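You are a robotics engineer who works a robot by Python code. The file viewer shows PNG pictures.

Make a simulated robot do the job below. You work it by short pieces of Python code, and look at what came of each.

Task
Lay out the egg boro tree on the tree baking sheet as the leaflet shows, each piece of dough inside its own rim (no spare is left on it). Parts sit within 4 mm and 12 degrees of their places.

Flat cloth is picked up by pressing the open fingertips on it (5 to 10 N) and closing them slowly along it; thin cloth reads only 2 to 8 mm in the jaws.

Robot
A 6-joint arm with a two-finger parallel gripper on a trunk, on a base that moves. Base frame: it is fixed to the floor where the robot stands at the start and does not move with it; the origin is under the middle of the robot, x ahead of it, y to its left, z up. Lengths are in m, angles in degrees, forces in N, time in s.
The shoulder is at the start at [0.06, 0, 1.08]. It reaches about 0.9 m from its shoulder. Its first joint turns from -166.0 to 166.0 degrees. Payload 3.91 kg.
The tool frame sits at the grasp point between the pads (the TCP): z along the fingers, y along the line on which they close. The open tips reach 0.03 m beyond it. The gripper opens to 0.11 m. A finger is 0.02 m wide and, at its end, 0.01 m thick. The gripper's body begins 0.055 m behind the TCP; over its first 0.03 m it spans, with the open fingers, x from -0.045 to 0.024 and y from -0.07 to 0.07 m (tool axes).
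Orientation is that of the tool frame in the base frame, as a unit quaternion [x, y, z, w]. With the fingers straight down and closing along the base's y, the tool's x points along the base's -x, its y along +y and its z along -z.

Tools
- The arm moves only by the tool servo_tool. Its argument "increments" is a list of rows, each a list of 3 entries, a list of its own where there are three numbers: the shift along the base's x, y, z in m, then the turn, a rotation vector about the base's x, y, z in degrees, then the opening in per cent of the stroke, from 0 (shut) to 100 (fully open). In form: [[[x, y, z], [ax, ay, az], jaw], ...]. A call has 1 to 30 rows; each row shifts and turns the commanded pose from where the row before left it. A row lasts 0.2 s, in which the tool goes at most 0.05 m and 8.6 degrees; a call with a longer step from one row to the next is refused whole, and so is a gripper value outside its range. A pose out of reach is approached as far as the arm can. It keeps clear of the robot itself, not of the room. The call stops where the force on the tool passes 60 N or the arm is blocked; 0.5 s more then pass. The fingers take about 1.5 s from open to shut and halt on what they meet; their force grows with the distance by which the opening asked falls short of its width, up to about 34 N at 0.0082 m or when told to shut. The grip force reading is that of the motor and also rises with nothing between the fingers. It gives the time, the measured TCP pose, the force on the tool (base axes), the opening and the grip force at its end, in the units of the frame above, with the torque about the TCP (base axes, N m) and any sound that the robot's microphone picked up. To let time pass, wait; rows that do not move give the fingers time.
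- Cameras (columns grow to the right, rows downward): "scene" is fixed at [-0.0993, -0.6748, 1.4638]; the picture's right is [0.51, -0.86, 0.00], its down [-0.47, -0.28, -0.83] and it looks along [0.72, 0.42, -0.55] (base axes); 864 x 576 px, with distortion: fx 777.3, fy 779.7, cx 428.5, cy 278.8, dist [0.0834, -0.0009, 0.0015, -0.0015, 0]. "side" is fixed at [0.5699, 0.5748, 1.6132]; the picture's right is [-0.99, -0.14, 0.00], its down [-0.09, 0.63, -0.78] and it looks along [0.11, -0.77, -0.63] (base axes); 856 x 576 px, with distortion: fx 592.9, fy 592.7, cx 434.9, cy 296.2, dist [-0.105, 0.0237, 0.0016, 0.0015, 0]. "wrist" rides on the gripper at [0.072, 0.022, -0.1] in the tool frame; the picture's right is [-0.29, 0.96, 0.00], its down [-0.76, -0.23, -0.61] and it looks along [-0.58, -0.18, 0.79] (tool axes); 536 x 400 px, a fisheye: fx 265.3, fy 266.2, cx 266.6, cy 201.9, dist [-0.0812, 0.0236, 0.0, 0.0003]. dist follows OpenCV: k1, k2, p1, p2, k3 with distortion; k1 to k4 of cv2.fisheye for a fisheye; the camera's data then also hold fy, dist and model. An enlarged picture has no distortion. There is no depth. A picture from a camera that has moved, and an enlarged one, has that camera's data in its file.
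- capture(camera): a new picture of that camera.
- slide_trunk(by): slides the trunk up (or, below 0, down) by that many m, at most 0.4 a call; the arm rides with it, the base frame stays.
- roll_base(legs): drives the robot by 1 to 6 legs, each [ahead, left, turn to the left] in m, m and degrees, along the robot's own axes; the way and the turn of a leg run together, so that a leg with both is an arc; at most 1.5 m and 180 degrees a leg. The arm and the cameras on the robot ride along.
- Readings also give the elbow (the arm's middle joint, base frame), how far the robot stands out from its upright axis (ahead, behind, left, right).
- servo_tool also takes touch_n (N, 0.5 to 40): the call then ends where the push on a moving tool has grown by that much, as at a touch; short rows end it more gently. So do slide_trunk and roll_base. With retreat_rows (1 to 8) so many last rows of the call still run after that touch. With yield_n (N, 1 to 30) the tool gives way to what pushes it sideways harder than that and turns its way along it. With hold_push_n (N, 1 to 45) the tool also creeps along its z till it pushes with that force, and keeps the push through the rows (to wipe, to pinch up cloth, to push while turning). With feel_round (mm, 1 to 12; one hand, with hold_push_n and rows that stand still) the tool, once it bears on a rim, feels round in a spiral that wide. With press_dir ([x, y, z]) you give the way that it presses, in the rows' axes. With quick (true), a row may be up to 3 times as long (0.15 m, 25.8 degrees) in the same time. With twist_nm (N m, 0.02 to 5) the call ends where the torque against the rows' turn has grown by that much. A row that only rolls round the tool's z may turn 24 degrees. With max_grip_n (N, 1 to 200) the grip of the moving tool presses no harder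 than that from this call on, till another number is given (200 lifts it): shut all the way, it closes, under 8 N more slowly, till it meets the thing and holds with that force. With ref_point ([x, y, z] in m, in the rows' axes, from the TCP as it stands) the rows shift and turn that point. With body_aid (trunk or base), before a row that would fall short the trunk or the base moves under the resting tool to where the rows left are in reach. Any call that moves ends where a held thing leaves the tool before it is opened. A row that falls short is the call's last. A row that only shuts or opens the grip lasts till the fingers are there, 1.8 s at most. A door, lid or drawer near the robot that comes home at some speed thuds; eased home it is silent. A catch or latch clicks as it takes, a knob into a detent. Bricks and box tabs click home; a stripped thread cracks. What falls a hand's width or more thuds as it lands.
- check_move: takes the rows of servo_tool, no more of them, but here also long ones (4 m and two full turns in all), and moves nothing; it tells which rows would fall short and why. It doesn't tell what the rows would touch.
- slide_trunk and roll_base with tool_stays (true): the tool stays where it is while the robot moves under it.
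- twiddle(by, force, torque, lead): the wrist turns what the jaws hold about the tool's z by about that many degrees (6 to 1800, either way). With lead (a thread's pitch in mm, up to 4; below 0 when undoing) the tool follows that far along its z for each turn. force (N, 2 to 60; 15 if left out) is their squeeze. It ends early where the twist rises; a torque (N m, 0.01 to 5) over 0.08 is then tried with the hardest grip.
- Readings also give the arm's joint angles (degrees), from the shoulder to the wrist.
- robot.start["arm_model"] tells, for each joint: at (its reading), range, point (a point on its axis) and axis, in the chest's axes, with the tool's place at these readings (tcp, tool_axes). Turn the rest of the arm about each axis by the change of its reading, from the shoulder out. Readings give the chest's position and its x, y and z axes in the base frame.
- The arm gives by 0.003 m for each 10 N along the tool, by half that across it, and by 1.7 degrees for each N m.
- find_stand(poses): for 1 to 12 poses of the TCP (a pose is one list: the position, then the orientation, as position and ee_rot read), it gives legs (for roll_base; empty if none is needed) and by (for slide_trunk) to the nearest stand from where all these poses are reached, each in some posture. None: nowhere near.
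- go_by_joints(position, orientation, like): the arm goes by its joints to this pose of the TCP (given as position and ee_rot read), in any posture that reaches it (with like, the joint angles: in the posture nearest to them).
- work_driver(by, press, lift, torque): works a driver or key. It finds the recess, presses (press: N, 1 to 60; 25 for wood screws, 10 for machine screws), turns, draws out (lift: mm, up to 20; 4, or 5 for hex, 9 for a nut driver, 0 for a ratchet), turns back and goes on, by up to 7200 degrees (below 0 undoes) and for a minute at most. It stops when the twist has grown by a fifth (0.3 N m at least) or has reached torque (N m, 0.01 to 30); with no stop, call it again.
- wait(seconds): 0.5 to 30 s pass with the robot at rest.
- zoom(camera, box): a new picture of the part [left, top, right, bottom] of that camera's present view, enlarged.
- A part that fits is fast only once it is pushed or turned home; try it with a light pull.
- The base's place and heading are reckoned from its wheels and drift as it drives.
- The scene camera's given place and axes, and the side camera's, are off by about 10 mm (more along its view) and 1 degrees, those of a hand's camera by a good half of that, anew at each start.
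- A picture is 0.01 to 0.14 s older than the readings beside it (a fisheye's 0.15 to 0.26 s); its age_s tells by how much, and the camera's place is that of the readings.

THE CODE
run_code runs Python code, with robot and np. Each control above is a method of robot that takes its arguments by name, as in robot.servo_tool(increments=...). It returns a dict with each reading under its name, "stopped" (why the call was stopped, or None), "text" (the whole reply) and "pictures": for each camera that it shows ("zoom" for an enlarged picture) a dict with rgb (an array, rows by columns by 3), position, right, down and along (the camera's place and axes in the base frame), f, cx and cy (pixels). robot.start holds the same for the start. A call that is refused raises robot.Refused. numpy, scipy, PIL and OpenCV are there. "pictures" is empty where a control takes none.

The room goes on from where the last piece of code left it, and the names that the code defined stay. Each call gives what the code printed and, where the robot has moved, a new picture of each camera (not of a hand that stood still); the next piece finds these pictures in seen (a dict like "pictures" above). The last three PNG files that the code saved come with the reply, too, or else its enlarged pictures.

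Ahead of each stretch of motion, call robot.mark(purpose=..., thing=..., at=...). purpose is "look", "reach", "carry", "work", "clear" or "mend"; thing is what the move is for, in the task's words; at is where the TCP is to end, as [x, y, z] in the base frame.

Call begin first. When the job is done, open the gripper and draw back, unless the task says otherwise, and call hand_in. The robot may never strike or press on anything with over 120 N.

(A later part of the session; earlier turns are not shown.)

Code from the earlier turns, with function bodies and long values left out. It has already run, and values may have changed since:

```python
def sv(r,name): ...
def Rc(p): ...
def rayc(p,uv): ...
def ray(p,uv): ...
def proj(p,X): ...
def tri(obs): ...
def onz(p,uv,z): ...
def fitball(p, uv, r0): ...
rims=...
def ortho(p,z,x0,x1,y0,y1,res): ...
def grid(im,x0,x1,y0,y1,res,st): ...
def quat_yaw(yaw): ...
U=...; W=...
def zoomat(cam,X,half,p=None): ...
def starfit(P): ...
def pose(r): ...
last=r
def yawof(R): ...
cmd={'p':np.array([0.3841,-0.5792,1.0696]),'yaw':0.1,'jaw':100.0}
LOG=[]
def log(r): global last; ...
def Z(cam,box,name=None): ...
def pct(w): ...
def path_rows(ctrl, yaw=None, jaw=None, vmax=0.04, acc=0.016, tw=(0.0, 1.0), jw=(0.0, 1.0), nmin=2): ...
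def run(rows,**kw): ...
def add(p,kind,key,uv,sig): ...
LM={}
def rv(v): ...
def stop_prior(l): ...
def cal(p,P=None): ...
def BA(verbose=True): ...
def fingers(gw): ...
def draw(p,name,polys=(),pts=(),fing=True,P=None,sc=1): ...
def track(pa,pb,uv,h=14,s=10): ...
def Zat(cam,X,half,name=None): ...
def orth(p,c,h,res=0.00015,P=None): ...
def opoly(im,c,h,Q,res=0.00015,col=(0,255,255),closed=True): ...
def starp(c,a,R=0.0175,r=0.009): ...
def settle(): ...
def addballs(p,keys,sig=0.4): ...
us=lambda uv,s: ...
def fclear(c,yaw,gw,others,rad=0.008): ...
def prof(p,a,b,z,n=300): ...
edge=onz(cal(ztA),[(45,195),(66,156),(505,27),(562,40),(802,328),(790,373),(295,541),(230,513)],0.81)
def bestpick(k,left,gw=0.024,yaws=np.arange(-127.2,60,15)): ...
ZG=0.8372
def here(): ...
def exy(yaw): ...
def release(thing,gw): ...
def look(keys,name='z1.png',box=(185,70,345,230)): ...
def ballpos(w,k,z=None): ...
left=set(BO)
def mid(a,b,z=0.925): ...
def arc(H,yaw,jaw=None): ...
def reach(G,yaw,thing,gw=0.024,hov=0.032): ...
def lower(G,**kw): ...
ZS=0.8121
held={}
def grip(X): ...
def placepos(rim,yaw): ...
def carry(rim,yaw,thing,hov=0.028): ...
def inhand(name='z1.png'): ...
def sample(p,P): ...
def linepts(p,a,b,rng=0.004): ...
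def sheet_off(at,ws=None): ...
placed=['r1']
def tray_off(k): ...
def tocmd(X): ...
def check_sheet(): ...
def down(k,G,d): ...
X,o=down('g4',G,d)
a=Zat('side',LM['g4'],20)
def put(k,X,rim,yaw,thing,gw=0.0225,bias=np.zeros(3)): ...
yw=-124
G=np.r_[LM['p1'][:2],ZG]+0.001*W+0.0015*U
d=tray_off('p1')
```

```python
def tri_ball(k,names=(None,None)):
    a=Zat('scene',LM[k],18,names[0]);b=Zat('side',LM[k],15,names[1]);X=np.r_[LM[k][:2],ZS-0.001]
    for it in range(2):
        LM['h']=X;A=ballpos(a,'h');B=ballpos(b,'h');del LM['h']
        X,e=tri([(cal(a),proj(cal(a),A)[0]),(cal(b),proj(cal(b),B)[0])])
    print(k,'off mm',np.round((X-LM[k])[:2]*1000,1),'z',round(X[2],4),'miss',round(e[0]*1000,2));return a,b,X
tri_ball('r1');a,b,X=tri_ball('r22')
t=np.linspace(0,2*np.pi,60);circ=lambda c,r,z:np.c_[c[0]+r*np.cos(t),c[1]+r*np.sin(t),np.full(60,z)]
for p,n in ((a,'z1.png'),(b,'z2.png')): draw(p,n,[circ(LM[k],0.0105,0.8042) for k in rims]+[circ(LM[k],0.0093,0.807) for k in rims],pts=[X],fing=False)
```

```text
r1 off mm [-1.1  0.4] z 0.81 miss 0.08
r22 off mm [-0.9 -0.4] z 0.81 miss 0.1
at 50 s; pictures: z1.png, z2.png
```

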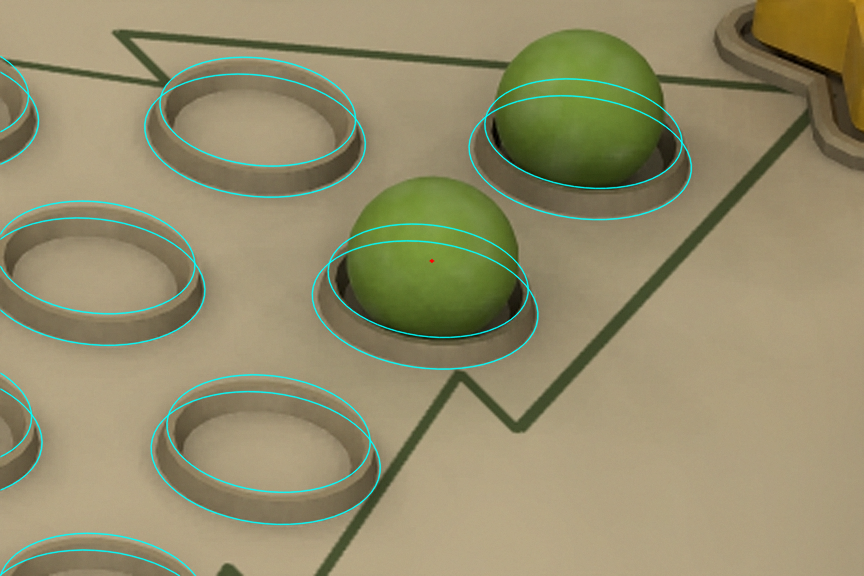

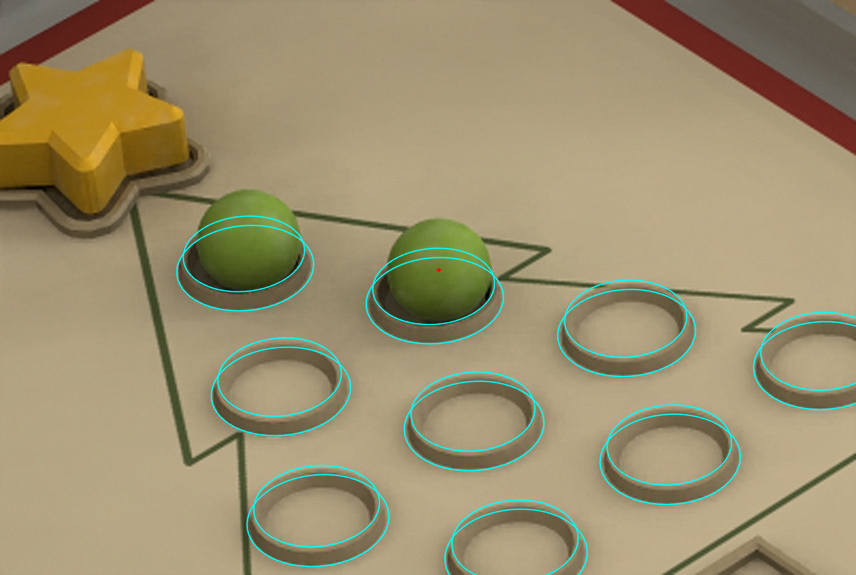

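```python
ZS=0.8116
def check_sheet():
    b=Z('side',[330,272,426,338])
    print({k:np.round((ballpos(b,k,0.81)-LM[k])[:2]*1000,1).tolist() for k in placed});draw(b,'z3.png',fing=False)
X,o=down('p1',G,d)
a=Zat('scene',LM['p1'],32);draw(a,'z2.png',pts=[LM[j] for j in left])
```

```text
stop 34 None t 51.0 cmd [ 0.4326 -0.4377  0.8366] -124.0 read [ 0.4334 -0.4373  0.8366] -123.7 F [-0.5, -0.1, 0.0] gw 0.0228 gf 0.0 chest [0.2574, -0.1785, 1.0802] []
stop 35 None t 51.5 cmd [ 0.4326 -0.4377  0.8366] -124.0 read [ 0.4335 -0.4373  0.8369] -123.7 F [0.2, -0.3, 0.1] gw 0.0228 gf 0.1 chest [0.2573, -0.1784, 1.0802] []
ball in tool mm [-0.528  -0.7039 26.0825]
at 52 s; pictures: scene, wrist, side, z1.png, z2.png
```

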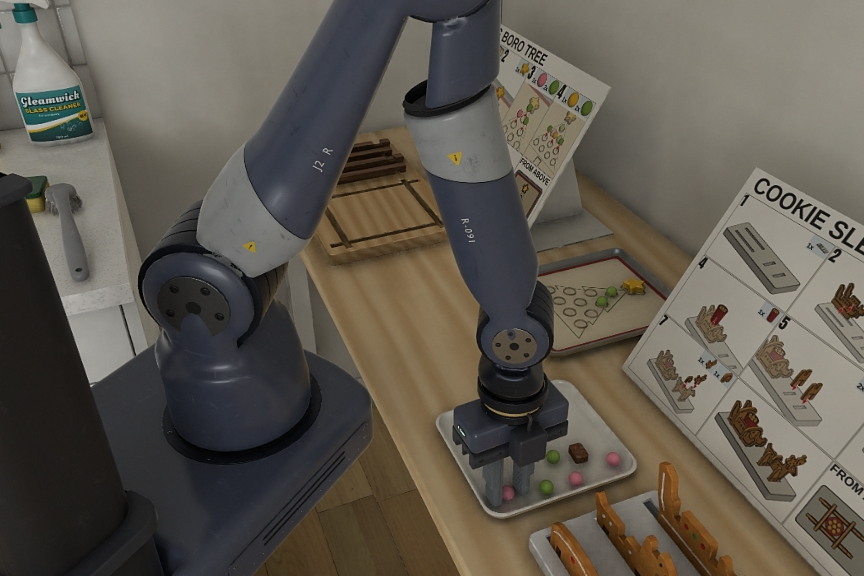

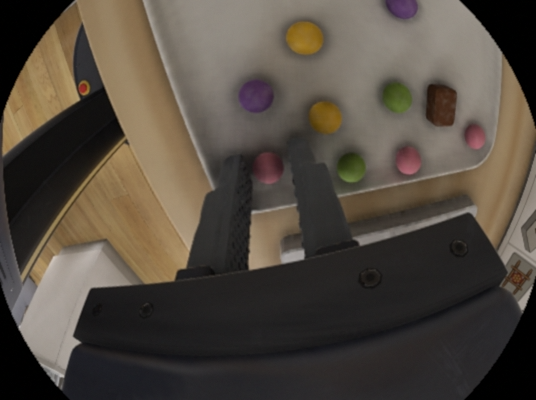

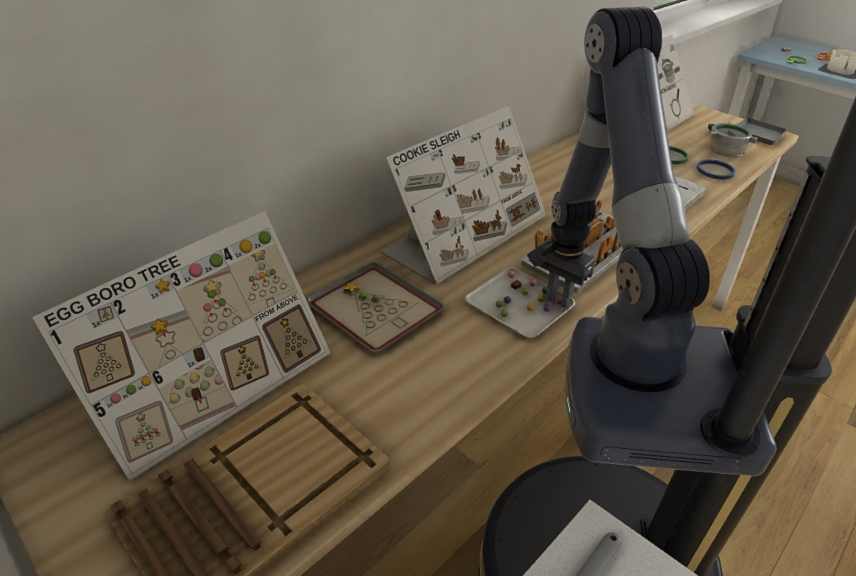

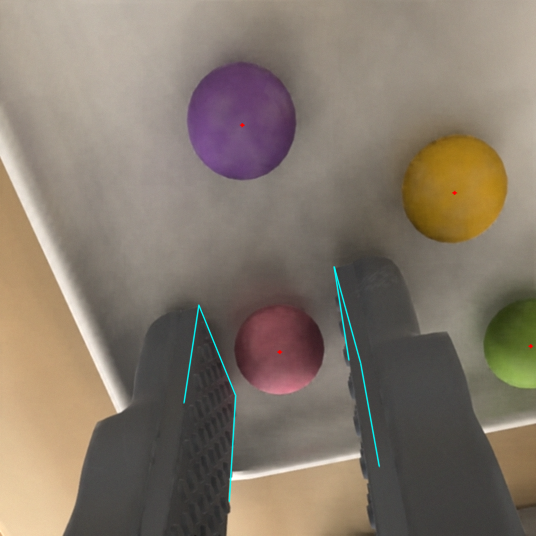

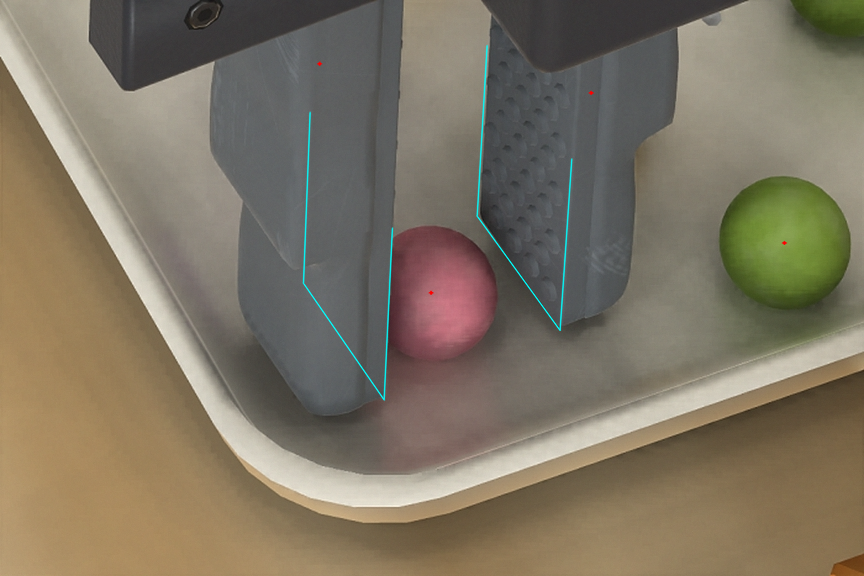

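```python
put('p1',X,'r21',-97.2,'pink ball of dough',bias=np.array([0.0004,0,0]))
yw=-40;G=np.r_[LM['y1'][:2],ZG]
reach(G,yw,'yellow ball of dough',gw=0.0225);settle()
d=tray_off('y1');check_sheet()
```

```text
stop 36 None t 52.5 cmd [ 0.4326 -0.4377  0.8366] -124.0 read [ 0.4341 -0.4375  0.8379] -123.7 F [0.0, 0.5, 0.6] gw 0.0146 gf 9.7 chest [0.2573, -0.1784, 1.0802] []
in hand [-0.0005  0.      0.0261]
stop 37 None t 56.8 cmd [ 0.8432 -0.3711  0.8647] -97.2 read [ 0.8422 -0.3697  0.8648] -97.1 F [-0.3, -0.9, -0.6] gw 0.0146 gf 9.0 chest [0.2579, -0.178, 1.0792] []
stop 38 None t 57.3 cmd [ 0.8432 -0.3711  0.8647] -97.2 read [ 0.8422 -0.3697  0.8648] -97.1 F [0.3, -0.8, 0.0] gw 0.0146 gf 8.9 chest [0.258, -0.178, 1.0792] []
slip mm [0.3024 0.7168 0.    ]
outline: n 316 shift mm [-0.3496  1.0057] rot 0.08 scale -0.0056 res mm 0.026
stop 39 None t 58.9 cmd [ 0.846  -0.372   0.8371] -97.2 read [ 0.8457 -0.372   0.8374] -97.1 F [-0.1, 0.8, -0.6] gw 0.0146 gf 9.0 chest [0.258, -0.178, 1.0792] []
at rim mm [ 1.4151 -0.8332 -0.1602]
stop 40 None t 59.5 cmd [ 0.846  -0.372   0.8371] -97.2 read [ 0.8461 -0.3717  0.8378] -97.2 F [-0.6, -0.4, 0.5] gw 0.0227 gf 0.1 chest [0.258, -0.178, 1.0792] []
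stop 41 None t 63.9 cmd [ 0.4923 -0.4074  0.8692] -40.0 read [ 0.4927 -0.4061  0.8715] -40.0 F [-0.5, 0.9, 0.2] gw 0.0227 gf 0.0 chest [0.2573, -0.1774, 1.0797] []
stop 42 None t 64.4 cmd [ 0.4923 -0.4074  0.8692] -40.0 read [ 0.4928 -0.4062  0.8712] -40.0 F [-0.2, 0.4, 0.4] gw 0.0227 gf 0.1 chest [0.2573, -0.1774, 1.0797] []
y1 seen - model mm [0.5407 0.461  0.    ]
{'r1': [-1.1, 0.5], 'r22': [-1.1, -0.1], 'r21': [0.8, 0.2]}
at 64 s; pictures: scene, wrist, side, z1.png, z3.png
```

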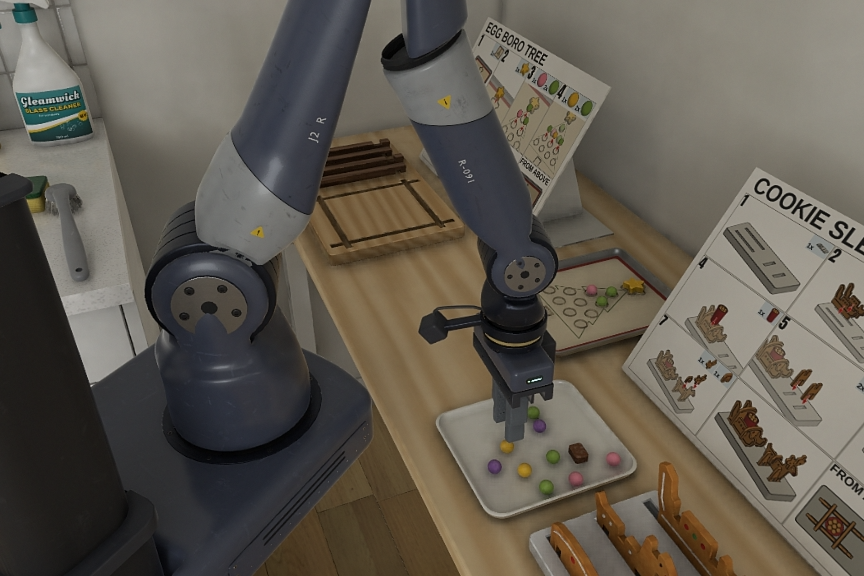

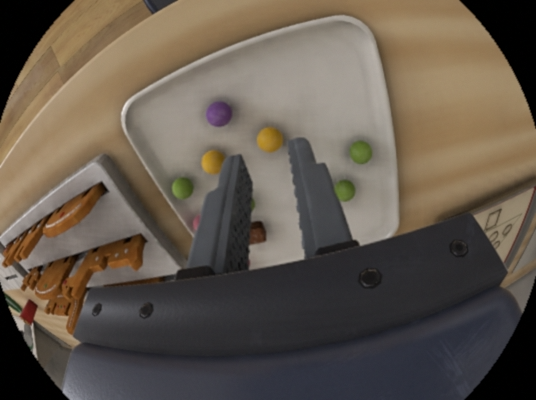

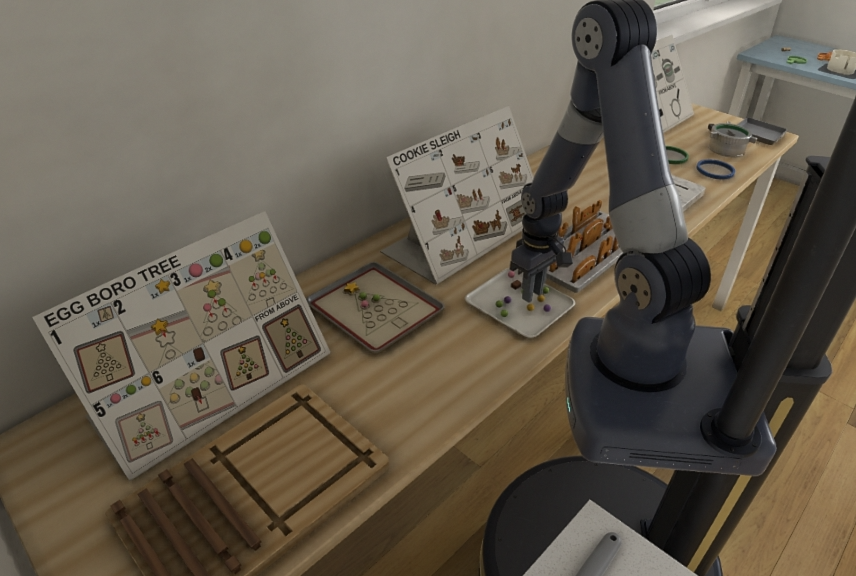

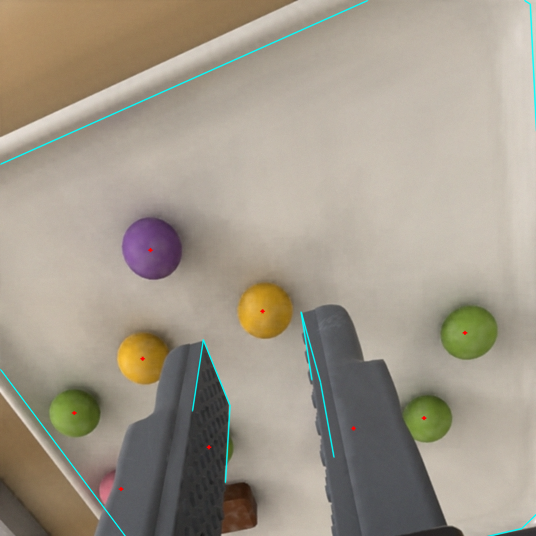

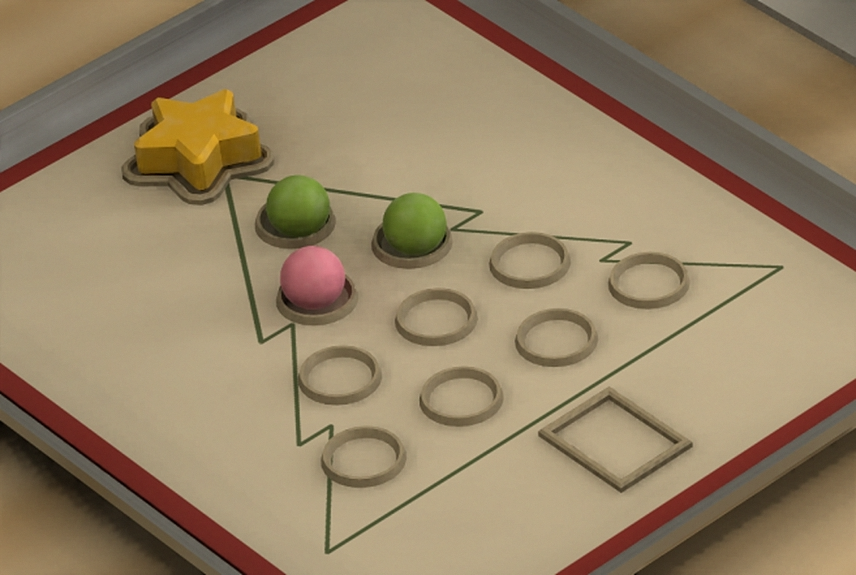

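```python
def take(k,G,d):
    X,o=down(k,G,d);assert abs(o[0])<0.0055 and abs(o[1])<0.003 and 0.024<o[2]<0.028,o;return X
X=take('y1',G,d)
put('y1',X,'r32',-37.2,'yellow ball of dough',bias=np.array([0.0004,0,0]))
ys=[-127,-120,-112,-105,-97];bp=bestpick('g1',left,0.0227,yaws=ys);print(bp)
i=int(np.argmax([b[0] for b in bp]));yw=ys[i];G=np.r_[LM['g1'][:2],ZG]+exy(yw)[0]*bp[i][1]/2000
reach(G,yw,'green ball of dough',gw=0.0225);settle()
d=tray_off('g1');check_sheet()
```

```text
stop 43 None t 65.8 cmd [ 0.4932 -0.4074  0.8362] -40.0 read [ 0.4951 -0.4065  0.8364] -40.0 F [-1.3, -0.3, -0.2] gw 0.0227 gf 0.1 chest [0.2574, -0.1775, 1.0797] []
stop 44 None t 66.3 cmd [ 0.4932 -0.4074  0.8362] -40.0 read [ 0.495  -0.4064  0.8366] -40.0 F [-0.5, -0.5, 0.0] gw 0.0227 gf 0.0 chest [0.2573, -0.1774, 1.0797] []
ball in tool mm [ 0.5509 -0.6056 25.6816]
stop 45 None t 67.3 cmd [ 0.4932 -0.4074  0.8362] -40.0 read [ 0.4953 -0.4065  0.8368] -40.0 F [-0.1, 1.0, 1.3] gw 0.0145 gf 8.8 chest [0.2573, -0.1774, 1.0797] []
in hand [0.0006 0.     0.0257]
stop 46 None t 71.3 cmd [ 0.8129 -0.3678  0.8643] -37.2 read [ 0.8124 -0.3671  0.8646] -37.0 F [-0.2, 0.0, -0.3] gw 0.0145 gf 8.6 chest [0.2578, -0.1788, 1.0789] []
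stop 47 None t 71.8 cmd [ 0.8129 -0.3678  0.8643] -37.2 read [ 0.8124 -0.3671  0.8645] -37.0 F [0.3, 0.7, 0.6] gw 0.0145 gf 8.7 chest [0.2579, -0.1788, 1.0789] []
slip mm [-0.4466  0.3307  0.    ]
outline: n 348 shift mm [-0.1408 -0.0757] rot 0.06 scale -0.0003 res mm 0.037
stop 48 None t 73.3 cmd [ 0.8159 -0.3687  0.8367] -37.2 read [ 0.8173 -0.3672  0.8375] -37.0 F [0.8, -0.3, -0.3] gw 0.0145 gf 9.0 chest [0.258, -0.1789, 1.0789] []
at rim mm [2.261  0.8808 0.0867]
stop 49 None t 73.9 cmd [ 0.8159 -0.3687  0.8367] -37.2 read [ 0.8168 -0.3672  0.8371] -37.1 F [-0.3, 0.3, -0.5] gw 0.0228 gf 0.5 chest [0.2579, -0.1788, 1.0789] []
[(np.float64(2.3), -3), (np.float64(4.4), -3), (np.float64(4.9), 0), (np.float64(4.7), 1.5), (np.float64(3.4), 3)]
stop 50 None t 77.3 cmd [ 0.5469 -0.3802  0.8692] -112.0 read [ 0.5484 -0.3816  0.8701] -111.6 F [0.5, -0.9, -0.1] gw 0.0227 gf 0.2 chest [0.2577, -0.1779, 1.08] []
stop 51 None t 77.8 cmd [ 0.5469 -0.3802  0.8692] -112.0 read [ 0.5486 -0.3817  0.8697] -111.6 F [0.0, -0.3, -1.0] gw 0.0227 gf 0.1 chest [0.2577, -0.1779, 1.08] []
g1 seen - model mm [ 1.1561 -0.3212  0.    ]
{'r1': [-1.1, 0.4], 'r22': [-1.1, -0.1], 'r21': [0.7, 0.2], 'r32': [1.0, 0.3]}
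at 78 s; pictures: scene, wrist, side, z1.png, z3.png
```

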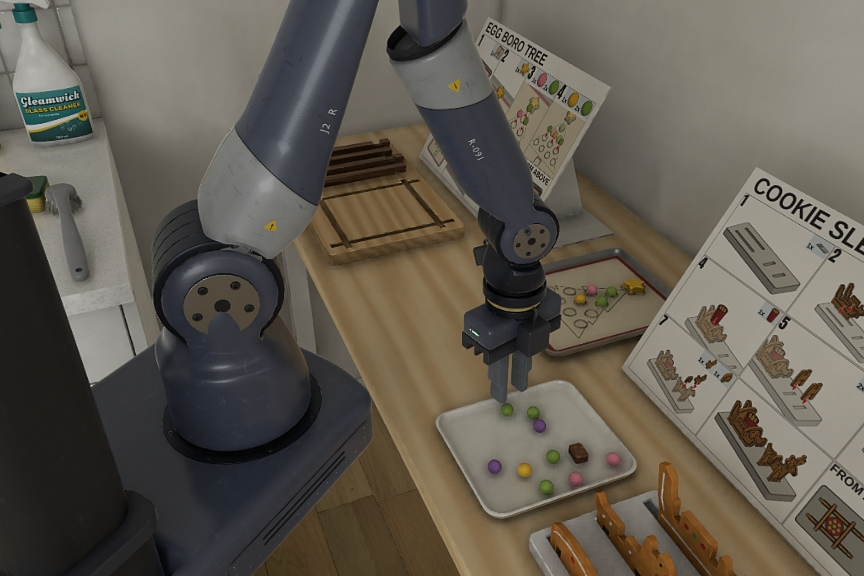

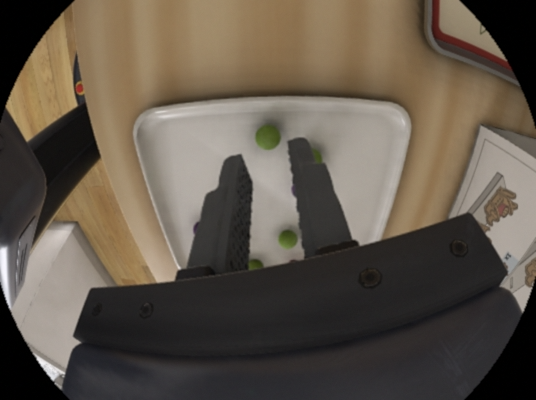

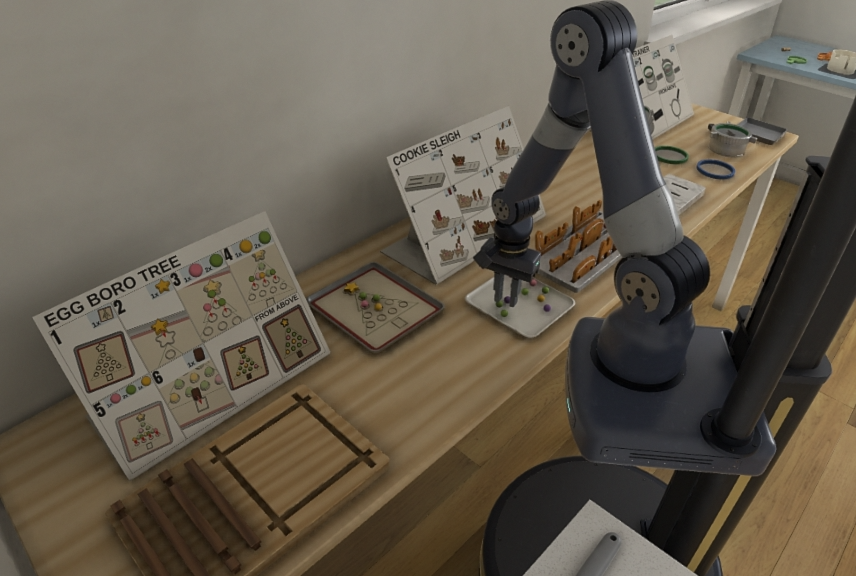

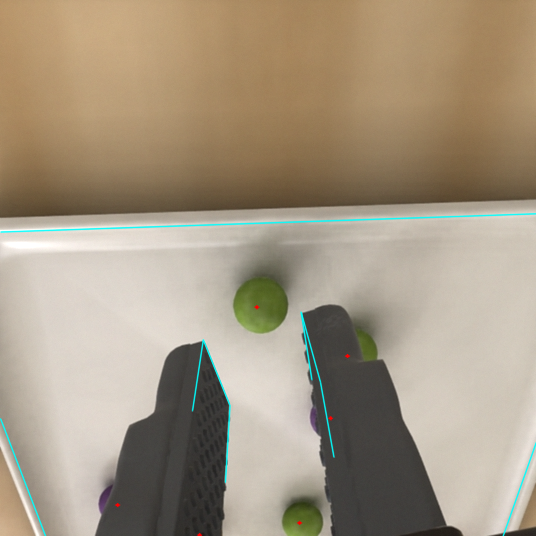

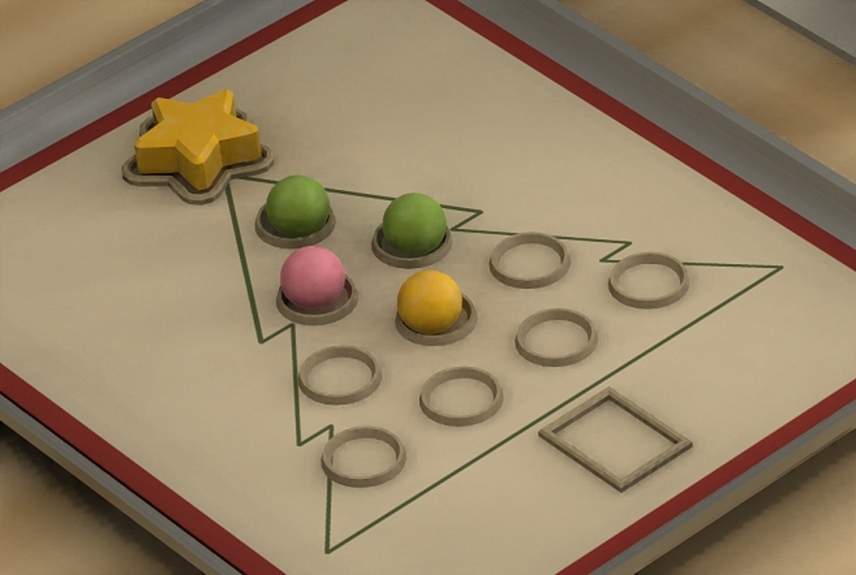

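```python
def carry(rim,yaw,thing,hov=0.028):
    T=placepos(rim,yaw);robot.mark(purpose='carry',thing=thing,at=T.tolist())
    arc(T-[0.0007,0.0007,0.0005]+[0,0,hov],yaw);settle()
X=take('g1',G,d)
put('g1',X,'r31',-97.2,'green ball of dough')
ys=[-150,-142,-135,-127];bp=bestpick('g2',left,0.0227,yaws=ys);print(bp)
i=int(np.argmax([b[0] for b in bp]));yw=ys[i];G=np.r_[LM['g2'][:2],ZG]+exy(yw)[0]*bp[i][1]/3000
reach(G,yw,'green ball of dough',gw=0.0225);settle()
d=tray_off('g2');check_sheet()
```

```text
stop 52 None t 79.7 cmd [ 0.5479 -0.3785  0.8366] -112.0 read [ 0.5496 -0.3786  0.8359] -111.6 F [1.6, -0.2, 0.0] gw 0.0227 gf 0.0 chest [0.2578, -0.1779, 1.08] []
stop 53 None t 80.2 cmd [ 0.5479 -0.3785  0.8366] -112.0 read [ 0.55   -0.3778  0.8369] -111.6 F [1.0, 0.0, 0.5] gw 0.0227 gf 0.1 chest [0.2578, -0.1779, 1.08] []
ball in tool mm [-2.1204 -0.1268 25.7118]
stop 54 None t 81.2 cmd [ 0.5479 -0.3785  0.8366] -112.0 read [ 0.5496 -0.378   0.8372] -112.2 F [0.0, -1.2, 1.4] gw 0.0147 gf 9.0 chest [0.2578, -0.1779, 1.08] []
in hand [-0.0021  0.      0.0257]
stop 55 None t 85.2 cmd [ 0.8326 -0.3415  0.8648] -97.2 read [ 0.8336 -0.3395  0.8649] -97.4 F [-0.9, 0.3, -0.4] gw 0.0147 gf 8.4 chest [0.2583, -0.1769, 1.0798] []
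stop 56 None t 85.7 cmd [ 0.8326 -0.3415  0.8648] -97.2 read [ 0.8339 -0.3398  0.864 ] -97.4 F [-0.6, -0.5, 0.0] gw 0.0147 gf 8.9 chest [0.2583, -0.177, 1.0798] []
slip mm [0.0019 0.1067 0.    ]
outline: n 266 shift mm [0.9902 0.6474] rot -0.01 scale -0.0003 res mm 0.028
stop 57 None t 87.2 cmd [ 0.8334 -0.3416  0.837 ] -97.2 read [ 0.8348 -0.342   0.8361] -97.4 F [0.2, -0.9, 0.0] gw 0.0147 gf 8.6 chest [0.2583, -0.177, 1.0798] []
at rim mm [ 0.3354 -1.677  -1.2462]
stop 58 None t 87.8 cmd [ 0.8334 -0.3416  0.837 ] -97.2 read [ 0.8343 -0.3417  0.8363] -97.4 F [0.4, -0.6, -0.1] gw 0.0224 gf 0.0 chest [0.2584, -0.177, 1.0798] []
[(np.float64(8.0), -3), (np.float64(9.9), -3), (np.float64(10.8), -3), (np.float64(8.9), -3)]
stop 59 None t 91.5 cmd [ 0.5593 -0.4093  0.8692] -135.0 read [ 0.559  -0.4094  0.8697] -135.1 F [-0.6, 0.1, -0.8] gw 0.0224 gf 0.0 chest [0.258, -0.1773, 1.0797] []
stop 60 None t 92.0 cmd [ 0.5593 -0.4093  0.8692] -135.0 read [ 0.559  -0.4094  0.8697] -135.1 F [0.1, -0.3, 1.0] gw 0.0224 gf 0.0 chest [0.258, -0.1773, 1.0797] []
g2 seen - model mm [-0.425   0.9508  0.    ]
{'r1': [-1.1, 0.4], 'r22': [-1.1, -0.1], 'r21': [0.8, 0.2], 'r32': [1.0, 0.4], 'r31': [0.3, -0.2]}
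at 92 s; pictures: scene, wrist, side, z1.png, z3.png
```

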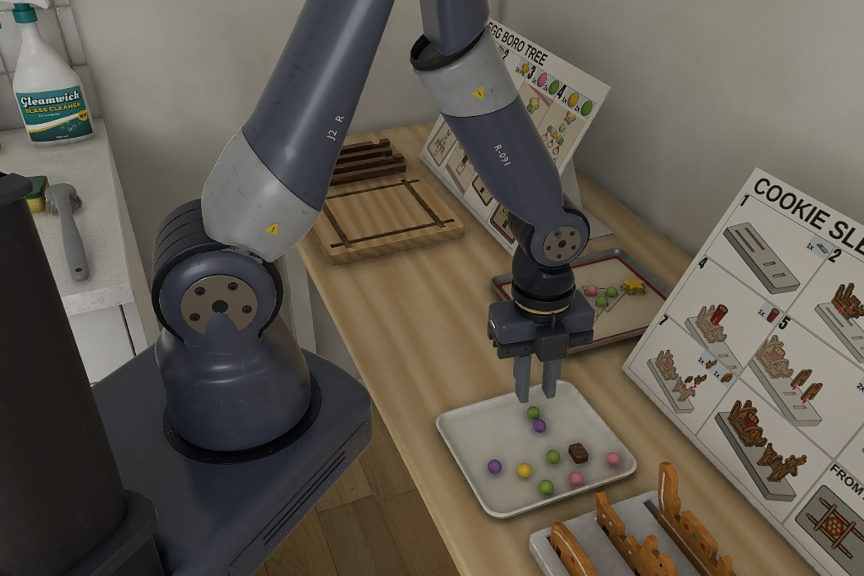

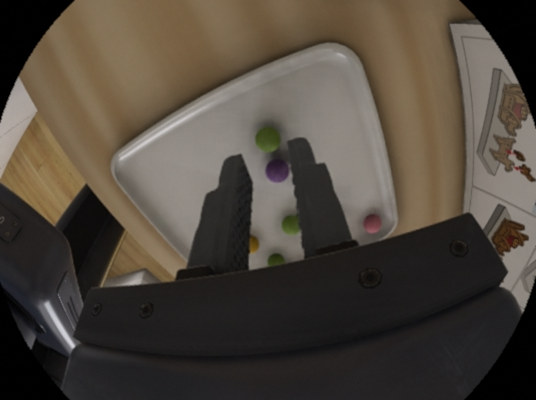

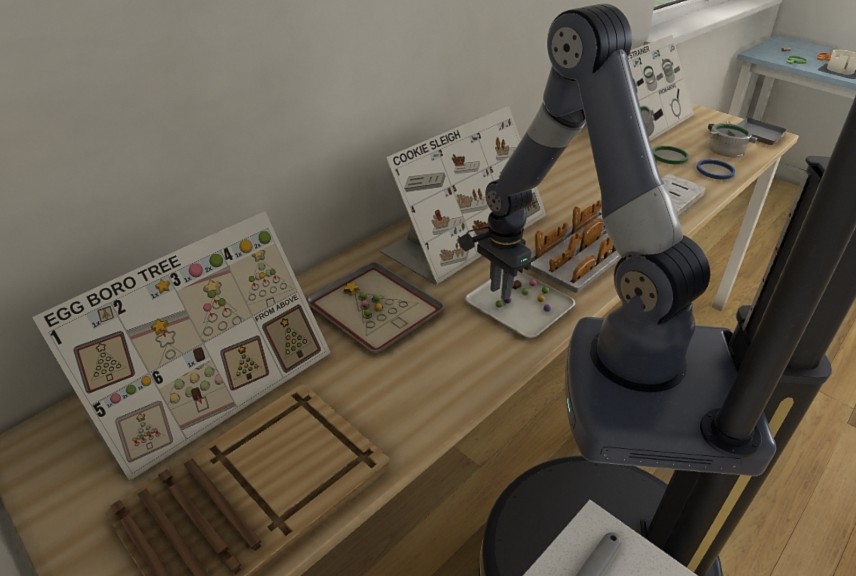

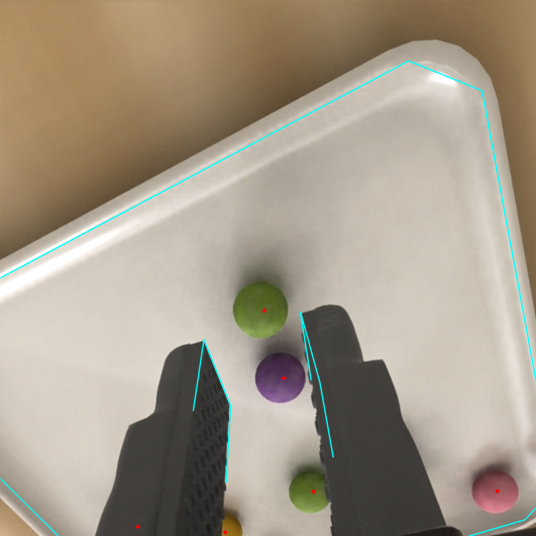

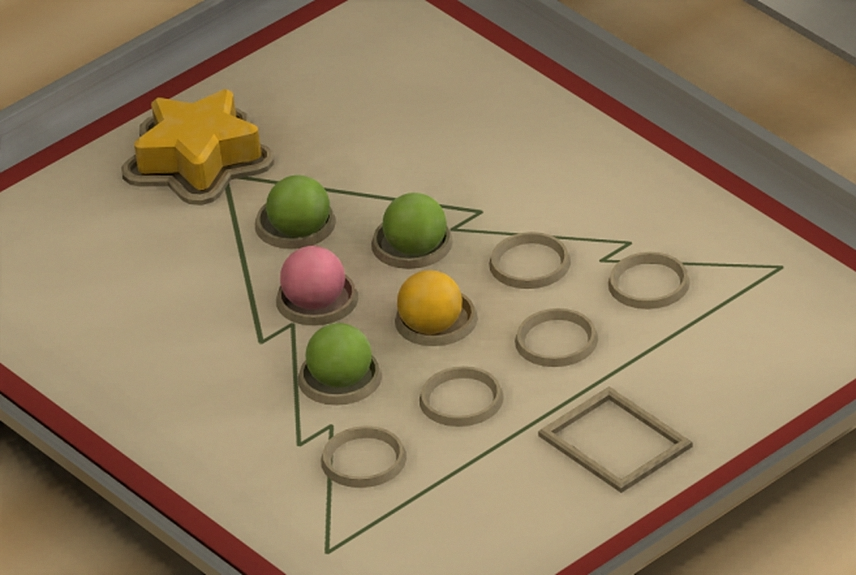

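```python
X=take('g2',G,d)
put('g2',X,'r33',-155,'green ball of dough')
ys=[-135,-131,-127,-124];bp=bestpick('g6',left,0.0227,yaws=ys);print(bp)
yw=-126;G=np.r_[LM['g6'][:2],ZG+0.0002]+0.003*U-0.0007*W
reach(G,yw,'green ball of dough',gw=0.0225);settle()
d=tray_off('g6');check_sheet()
```

```text
stop 61 None t 93.5 cmd [ 0.5603 -0.4078  0.8368] -135.0 read [ 0.5613 -0.4082  0.836 ] -135.1 F [0.0, 0.0, 0.5] gw 0.0224 gf 0.0 chest [0.258, -0.1773, 1.0797] []
stop 62 None t 94.0 cmd [ 0.5603 -0.4078  0.8368] -135.0 read [ 0.5611 -0.408   0.836 ] -135.1 F [0.1, -0.5, 0.3] gw 0.0224 gf 0.1 chest [0.258, -0.1773, 1.0797] []
ball in tool mm [-1.1571  1.154  25.2439]
stop 63 None t 95.0 cmd [ 0.5603 -0.4078  0.8368] -135.0 read [ 0.5612 -0.4063  0.8371] -135.1 F [0.0, 0.4, -0.2] gw 0.015 gf 5.2 chest [0.258, -0.1773, 1.0797] []
in hand [-0.0012  0.      0.0252]
stop 64 None t 98.3 cmd [ 0.7962 -0.3924  0.8643] -155.0 read [ 0.7975 -0.3931  0.8659] -154.8 F [0.1, 1.2, 0.4] gw 0.015 gf 5.0 chest [0.2585, -0.179, 1.08] []
stop 65 None t 98.8 cmd [ 0.7962 -0.3924  0.8643] -155.0 read [ 0.7974 -0.3931  0.8659] -154.8 F [0.6, -0.5, -0.7] gw 0.015 gf 5.0 chest [0.2585, -0.179, 1.08] []
slip mm [-0.275  -0.2938  0.    ]
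outline: n 358 shift mm [-0.1997 -0.4989] rot -0.04 scale 0.003 res mm 0.03
stop 66 None t 100.4 cmd [ 0.7959 -0.3914  0.8358] -155.0 read [ 0.7965 -0.3914  0.8361] -154.8 F [0.8, -1.9, 1.7] gw 0.015 gf 5.2 chest [0.2585, -0.179, 1.0801] []
at rim mm [-0.7802  0.6883 -0.7271]
stop 67 None t 101.0 cmd [ 0.7959 -0.3914  0.8358] -155.0 read [ 0.7959 -0.391   0.8369] -154.7 F [0.2, -0.2, 2.6] gw 0.0229 gf 0.1 chest [0.2584, -0.1789, 1.08] []
[(np.float64(0.3999999999999999), -3), (np.float64(1.9), -3), (np.float64(3.4), -3), (np.float64(2.3), -3)]
stop 68 None t 105.3 cmd [ 0.4612 -0.4686  0.8694] -126.0 read [ 0.462  -0.4674  0.8704] -126.1 F [-0.2, 1.0, -0.3] gw 0.023 gf 0.0 chest [0.2575, -0.1773, 1.0805] []
stop 69 None t 105.8 cmd [ 0.4612 -0.4686  0.8694] -126.0 read [ 0.4621 -0.4677  0.8701] -126.1 F [-0.7, -0.2, -0.4] gw 0.023 gf 0.1 chest [0.2575, -0.1774, 1.0805] []
g6 seen - model mm [0.532  0.7545 0.    ]
{'r1': [-1.1, 0.3], 'r22': [-1.1, -0.2], 'r21': [0.7, 0.1], 'r32': [1.0, 0.3], 'r31': [-0.0, -0.2], 'r33': [-1.9, -0.2]}
at 106 s; pictures: scene, wrist, side, z1.png, z3.png
```

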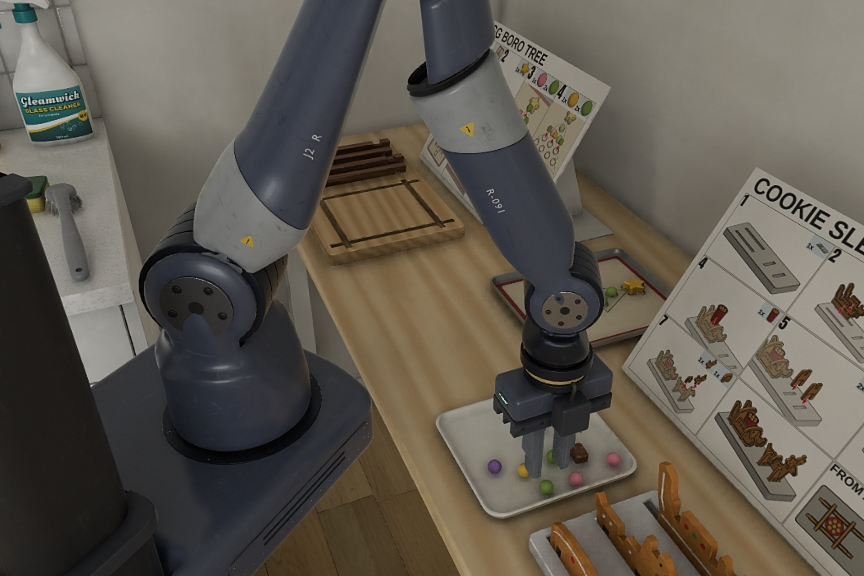

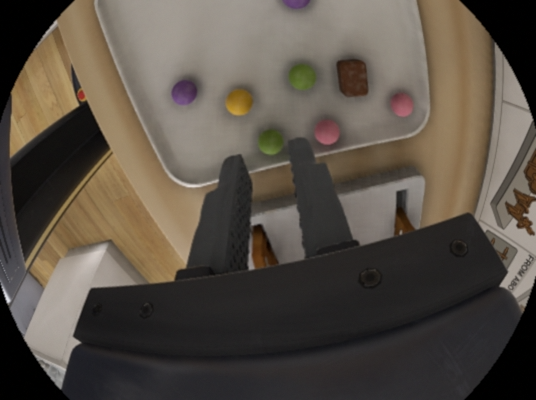

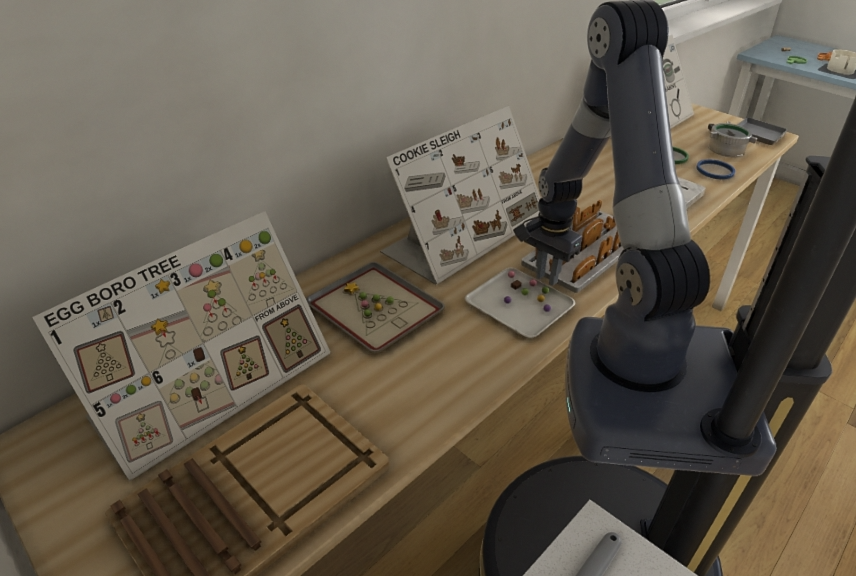

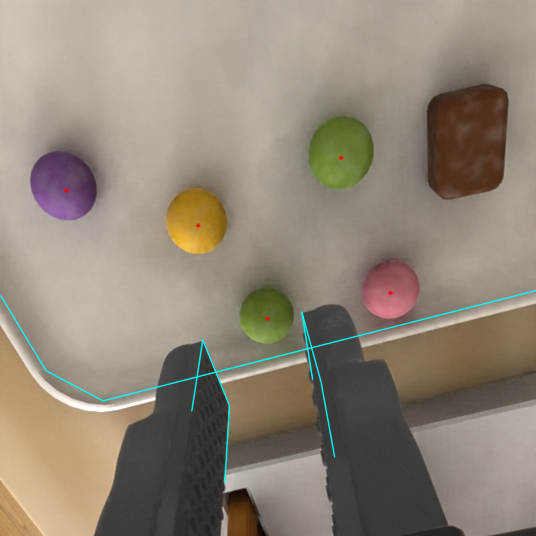

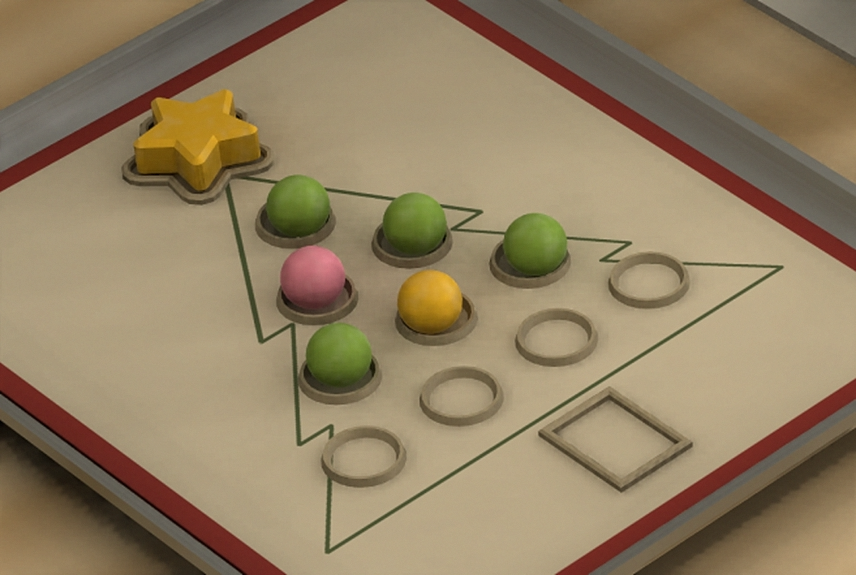

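```python
def lower(G,**kw):
    T=tocmd(G);T[2]=max(T[2],0.8371 if T[0]>0.7 else 0.8368);h=cmd['p'][2]-T[2]
    return run(path_rows([T+[0,0,h*0.9],T+[0,0,h*0.6],T],vmax=0.007,acc=0.003),**kw)
X,o=down('g6',G,d)
a=Zat('scene',LM['g6'],32);draw(a,'z2.png',pts=[LM[j] for j in left])
```

```text
stop 70 None t 107.4 cmd [ 0.4618 -0.4679  0.8368] -126.0 read [ 0.463  -0.4674  0.8364] -126.1 F [-0.6, -0.2, -0.9] gw 0.023 gf 0.0 chest [0.2576, -0.1774, 1.0805] []
stop 71 None t 107.9 cmd [ 0.4618 -0.4679  0.8368] -126.0 read [ 0.463  -0.4674  0.8366] -126.1 F [-0.1, -0.3, 0.3] gw 0.023 gf 0.2 chest [0.2575, -0.1774, 1.0805] []
ball in tool mm [-3.8413  0.691  25.6513]
at 108 s; pictures: scene, wrist, side, z1.png, z2.png
```

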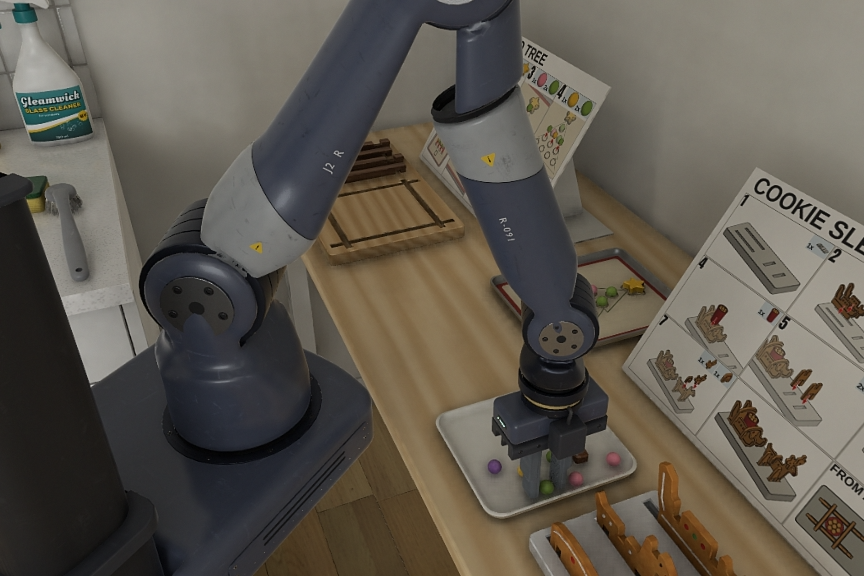

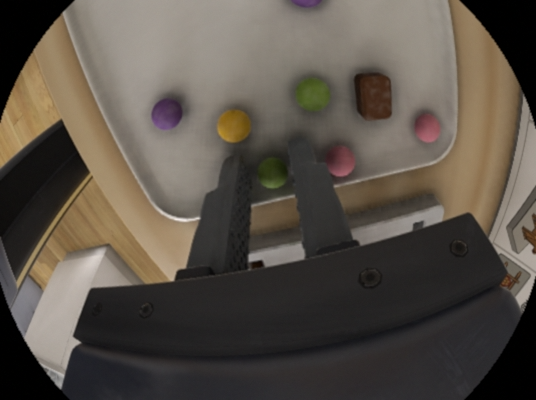

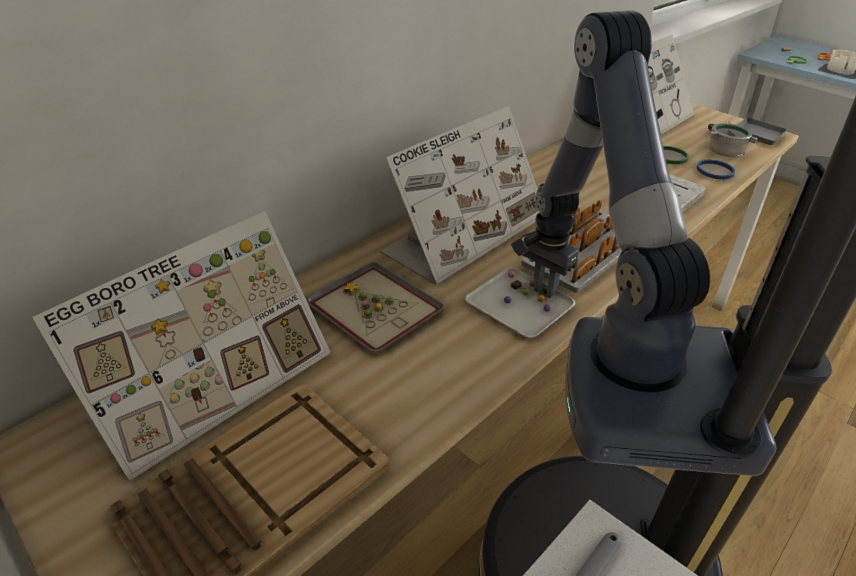

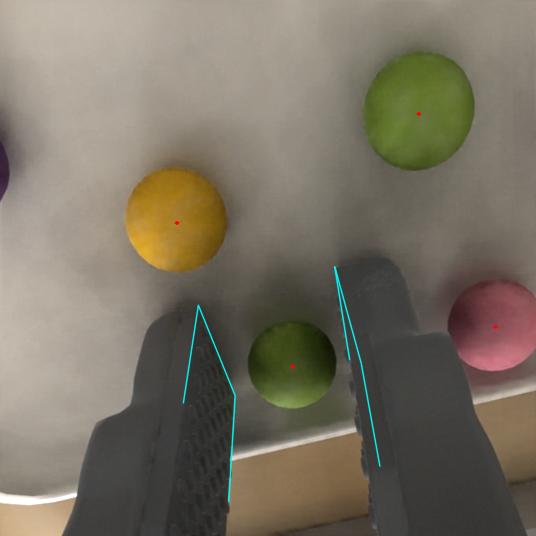

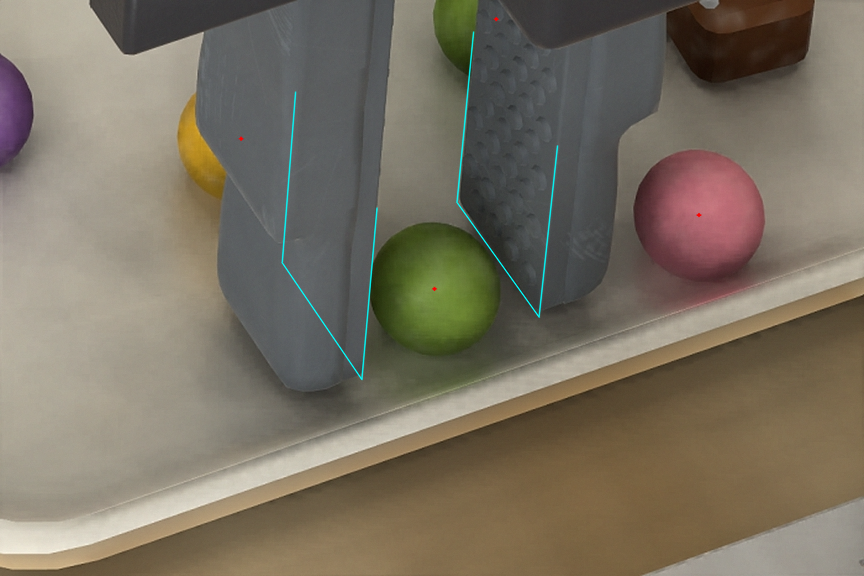

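```python
put('g6',X,'r43',-45,'green ball of dough',bias=-0.0003*U)
ys=[-60,-52,-45,-37,-30];bp=bestpick('g5',left,0.0227,yaws=ys);print(bp)
yw=-37.2;G=np.r_[LM['g5'][:2],ZG]
reach(G,yw,'green ball of dough',gw=0.0225);settle()
d=tray_off('g5');check_sheet()
```

```text
stop 72 None t 109.1 cmd [ 0.4618 -0.4679  0.8368] -126.0 read [ 0.4637 -0.4678  0.837 ] -126.1 F [0.2, 0.2, 1.3] gw 0.0147 gf 8.4 chest [0.2575, -0.1773, 1.0805] []
in hand [-0.0038  0.      0.0257]
stop 73 None t 112.9 cmd [ 0.7803 -0.3616  0.8648] -45.0 read [ 0.7816 -0.3608  0.8659] -44.8 F [-0.1, -0.4, -1.3] gw 0.0147 gf 8.2 chest [0.258, -0.1792, 1.0802] []
stop 74 None t 113.4 cmd [ 0.7803 -0.3616  0.8648] -45.0 read [ 0.7816 -0.3609  0.8659] -44.8 F [0.0, -0.1, -0.2] gw 0.0147 gf 8.7 chest [0.258, -0.1792, 1.0802] []
slip mm [-0.1541  0.3828  0.    ]
outline: n 280 shift mm [0.0434 0.3932] rot 0.15 scale -0.0005 res mm 0.027
stop 75 None t 115.3 cmd [ 0.7797 -0.3621  0.8371] -45.0 read [ 0.7812 -0.3621  0.8365] -44.8 F [0.2, 0.9, -0.5] gw 0.0147 gf 8.7 chest [0.258, -0.1792, 1.0802] []
at rim mm [-0.262  -1.416  -0.5151]
stop 76 None t 115.8 cmd [ 0.7797 -0.3621  0.8371] -45.0 read [ 0.7807 -0.3613  0.837 ] -44.8 F [0.4, -0.7, 0.4] gw 0.0231 gf 0.1 chest [0.258, -0.1792, 1.0802] []
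[(np.float64(9.0), -3), (np.float64(7.6), -3), (np.float64(7.199999999999999), -3), (np.float64(8.3), 0), (np.float64(8.9), 0)]
stop 77 None t 119.7 cmd [ 0.5045 -0.4598  0.8692] -37.2 read [ 0.5063 -0.4597  0.8687] -37.3 F [-0.5, 0.1, 1.2] gw 0.0231 gf 0.1 chest [0.2571, -0.1772, 1.0784] []
stop 78 None t 120.2 cmd [ 0.5045 -0.4598  0.8692] -37.2 read [ 0.5066 -0.46    0.8685] -37.3 F [0.7, 0.0, 0.4] gw 0.0231 gf 0.0 chest [0.2571, -0.1772, 1.0784] []
g5 seen - model mm [0.7104 0.2113 0.    ]
{'r1': [-1.1, 0.3], 'r22': [-1.1, -0.2], 'r21': [0.8, 0.1], 'r32': [1.0, 0.3], 'r31': [0.1, -0.2], 'r33': [-1.9, -0.2], 'r43': [-0.6, -0.4]}
at 120 s; pictures: scene, wrist, side, z1.png, z3.png
```

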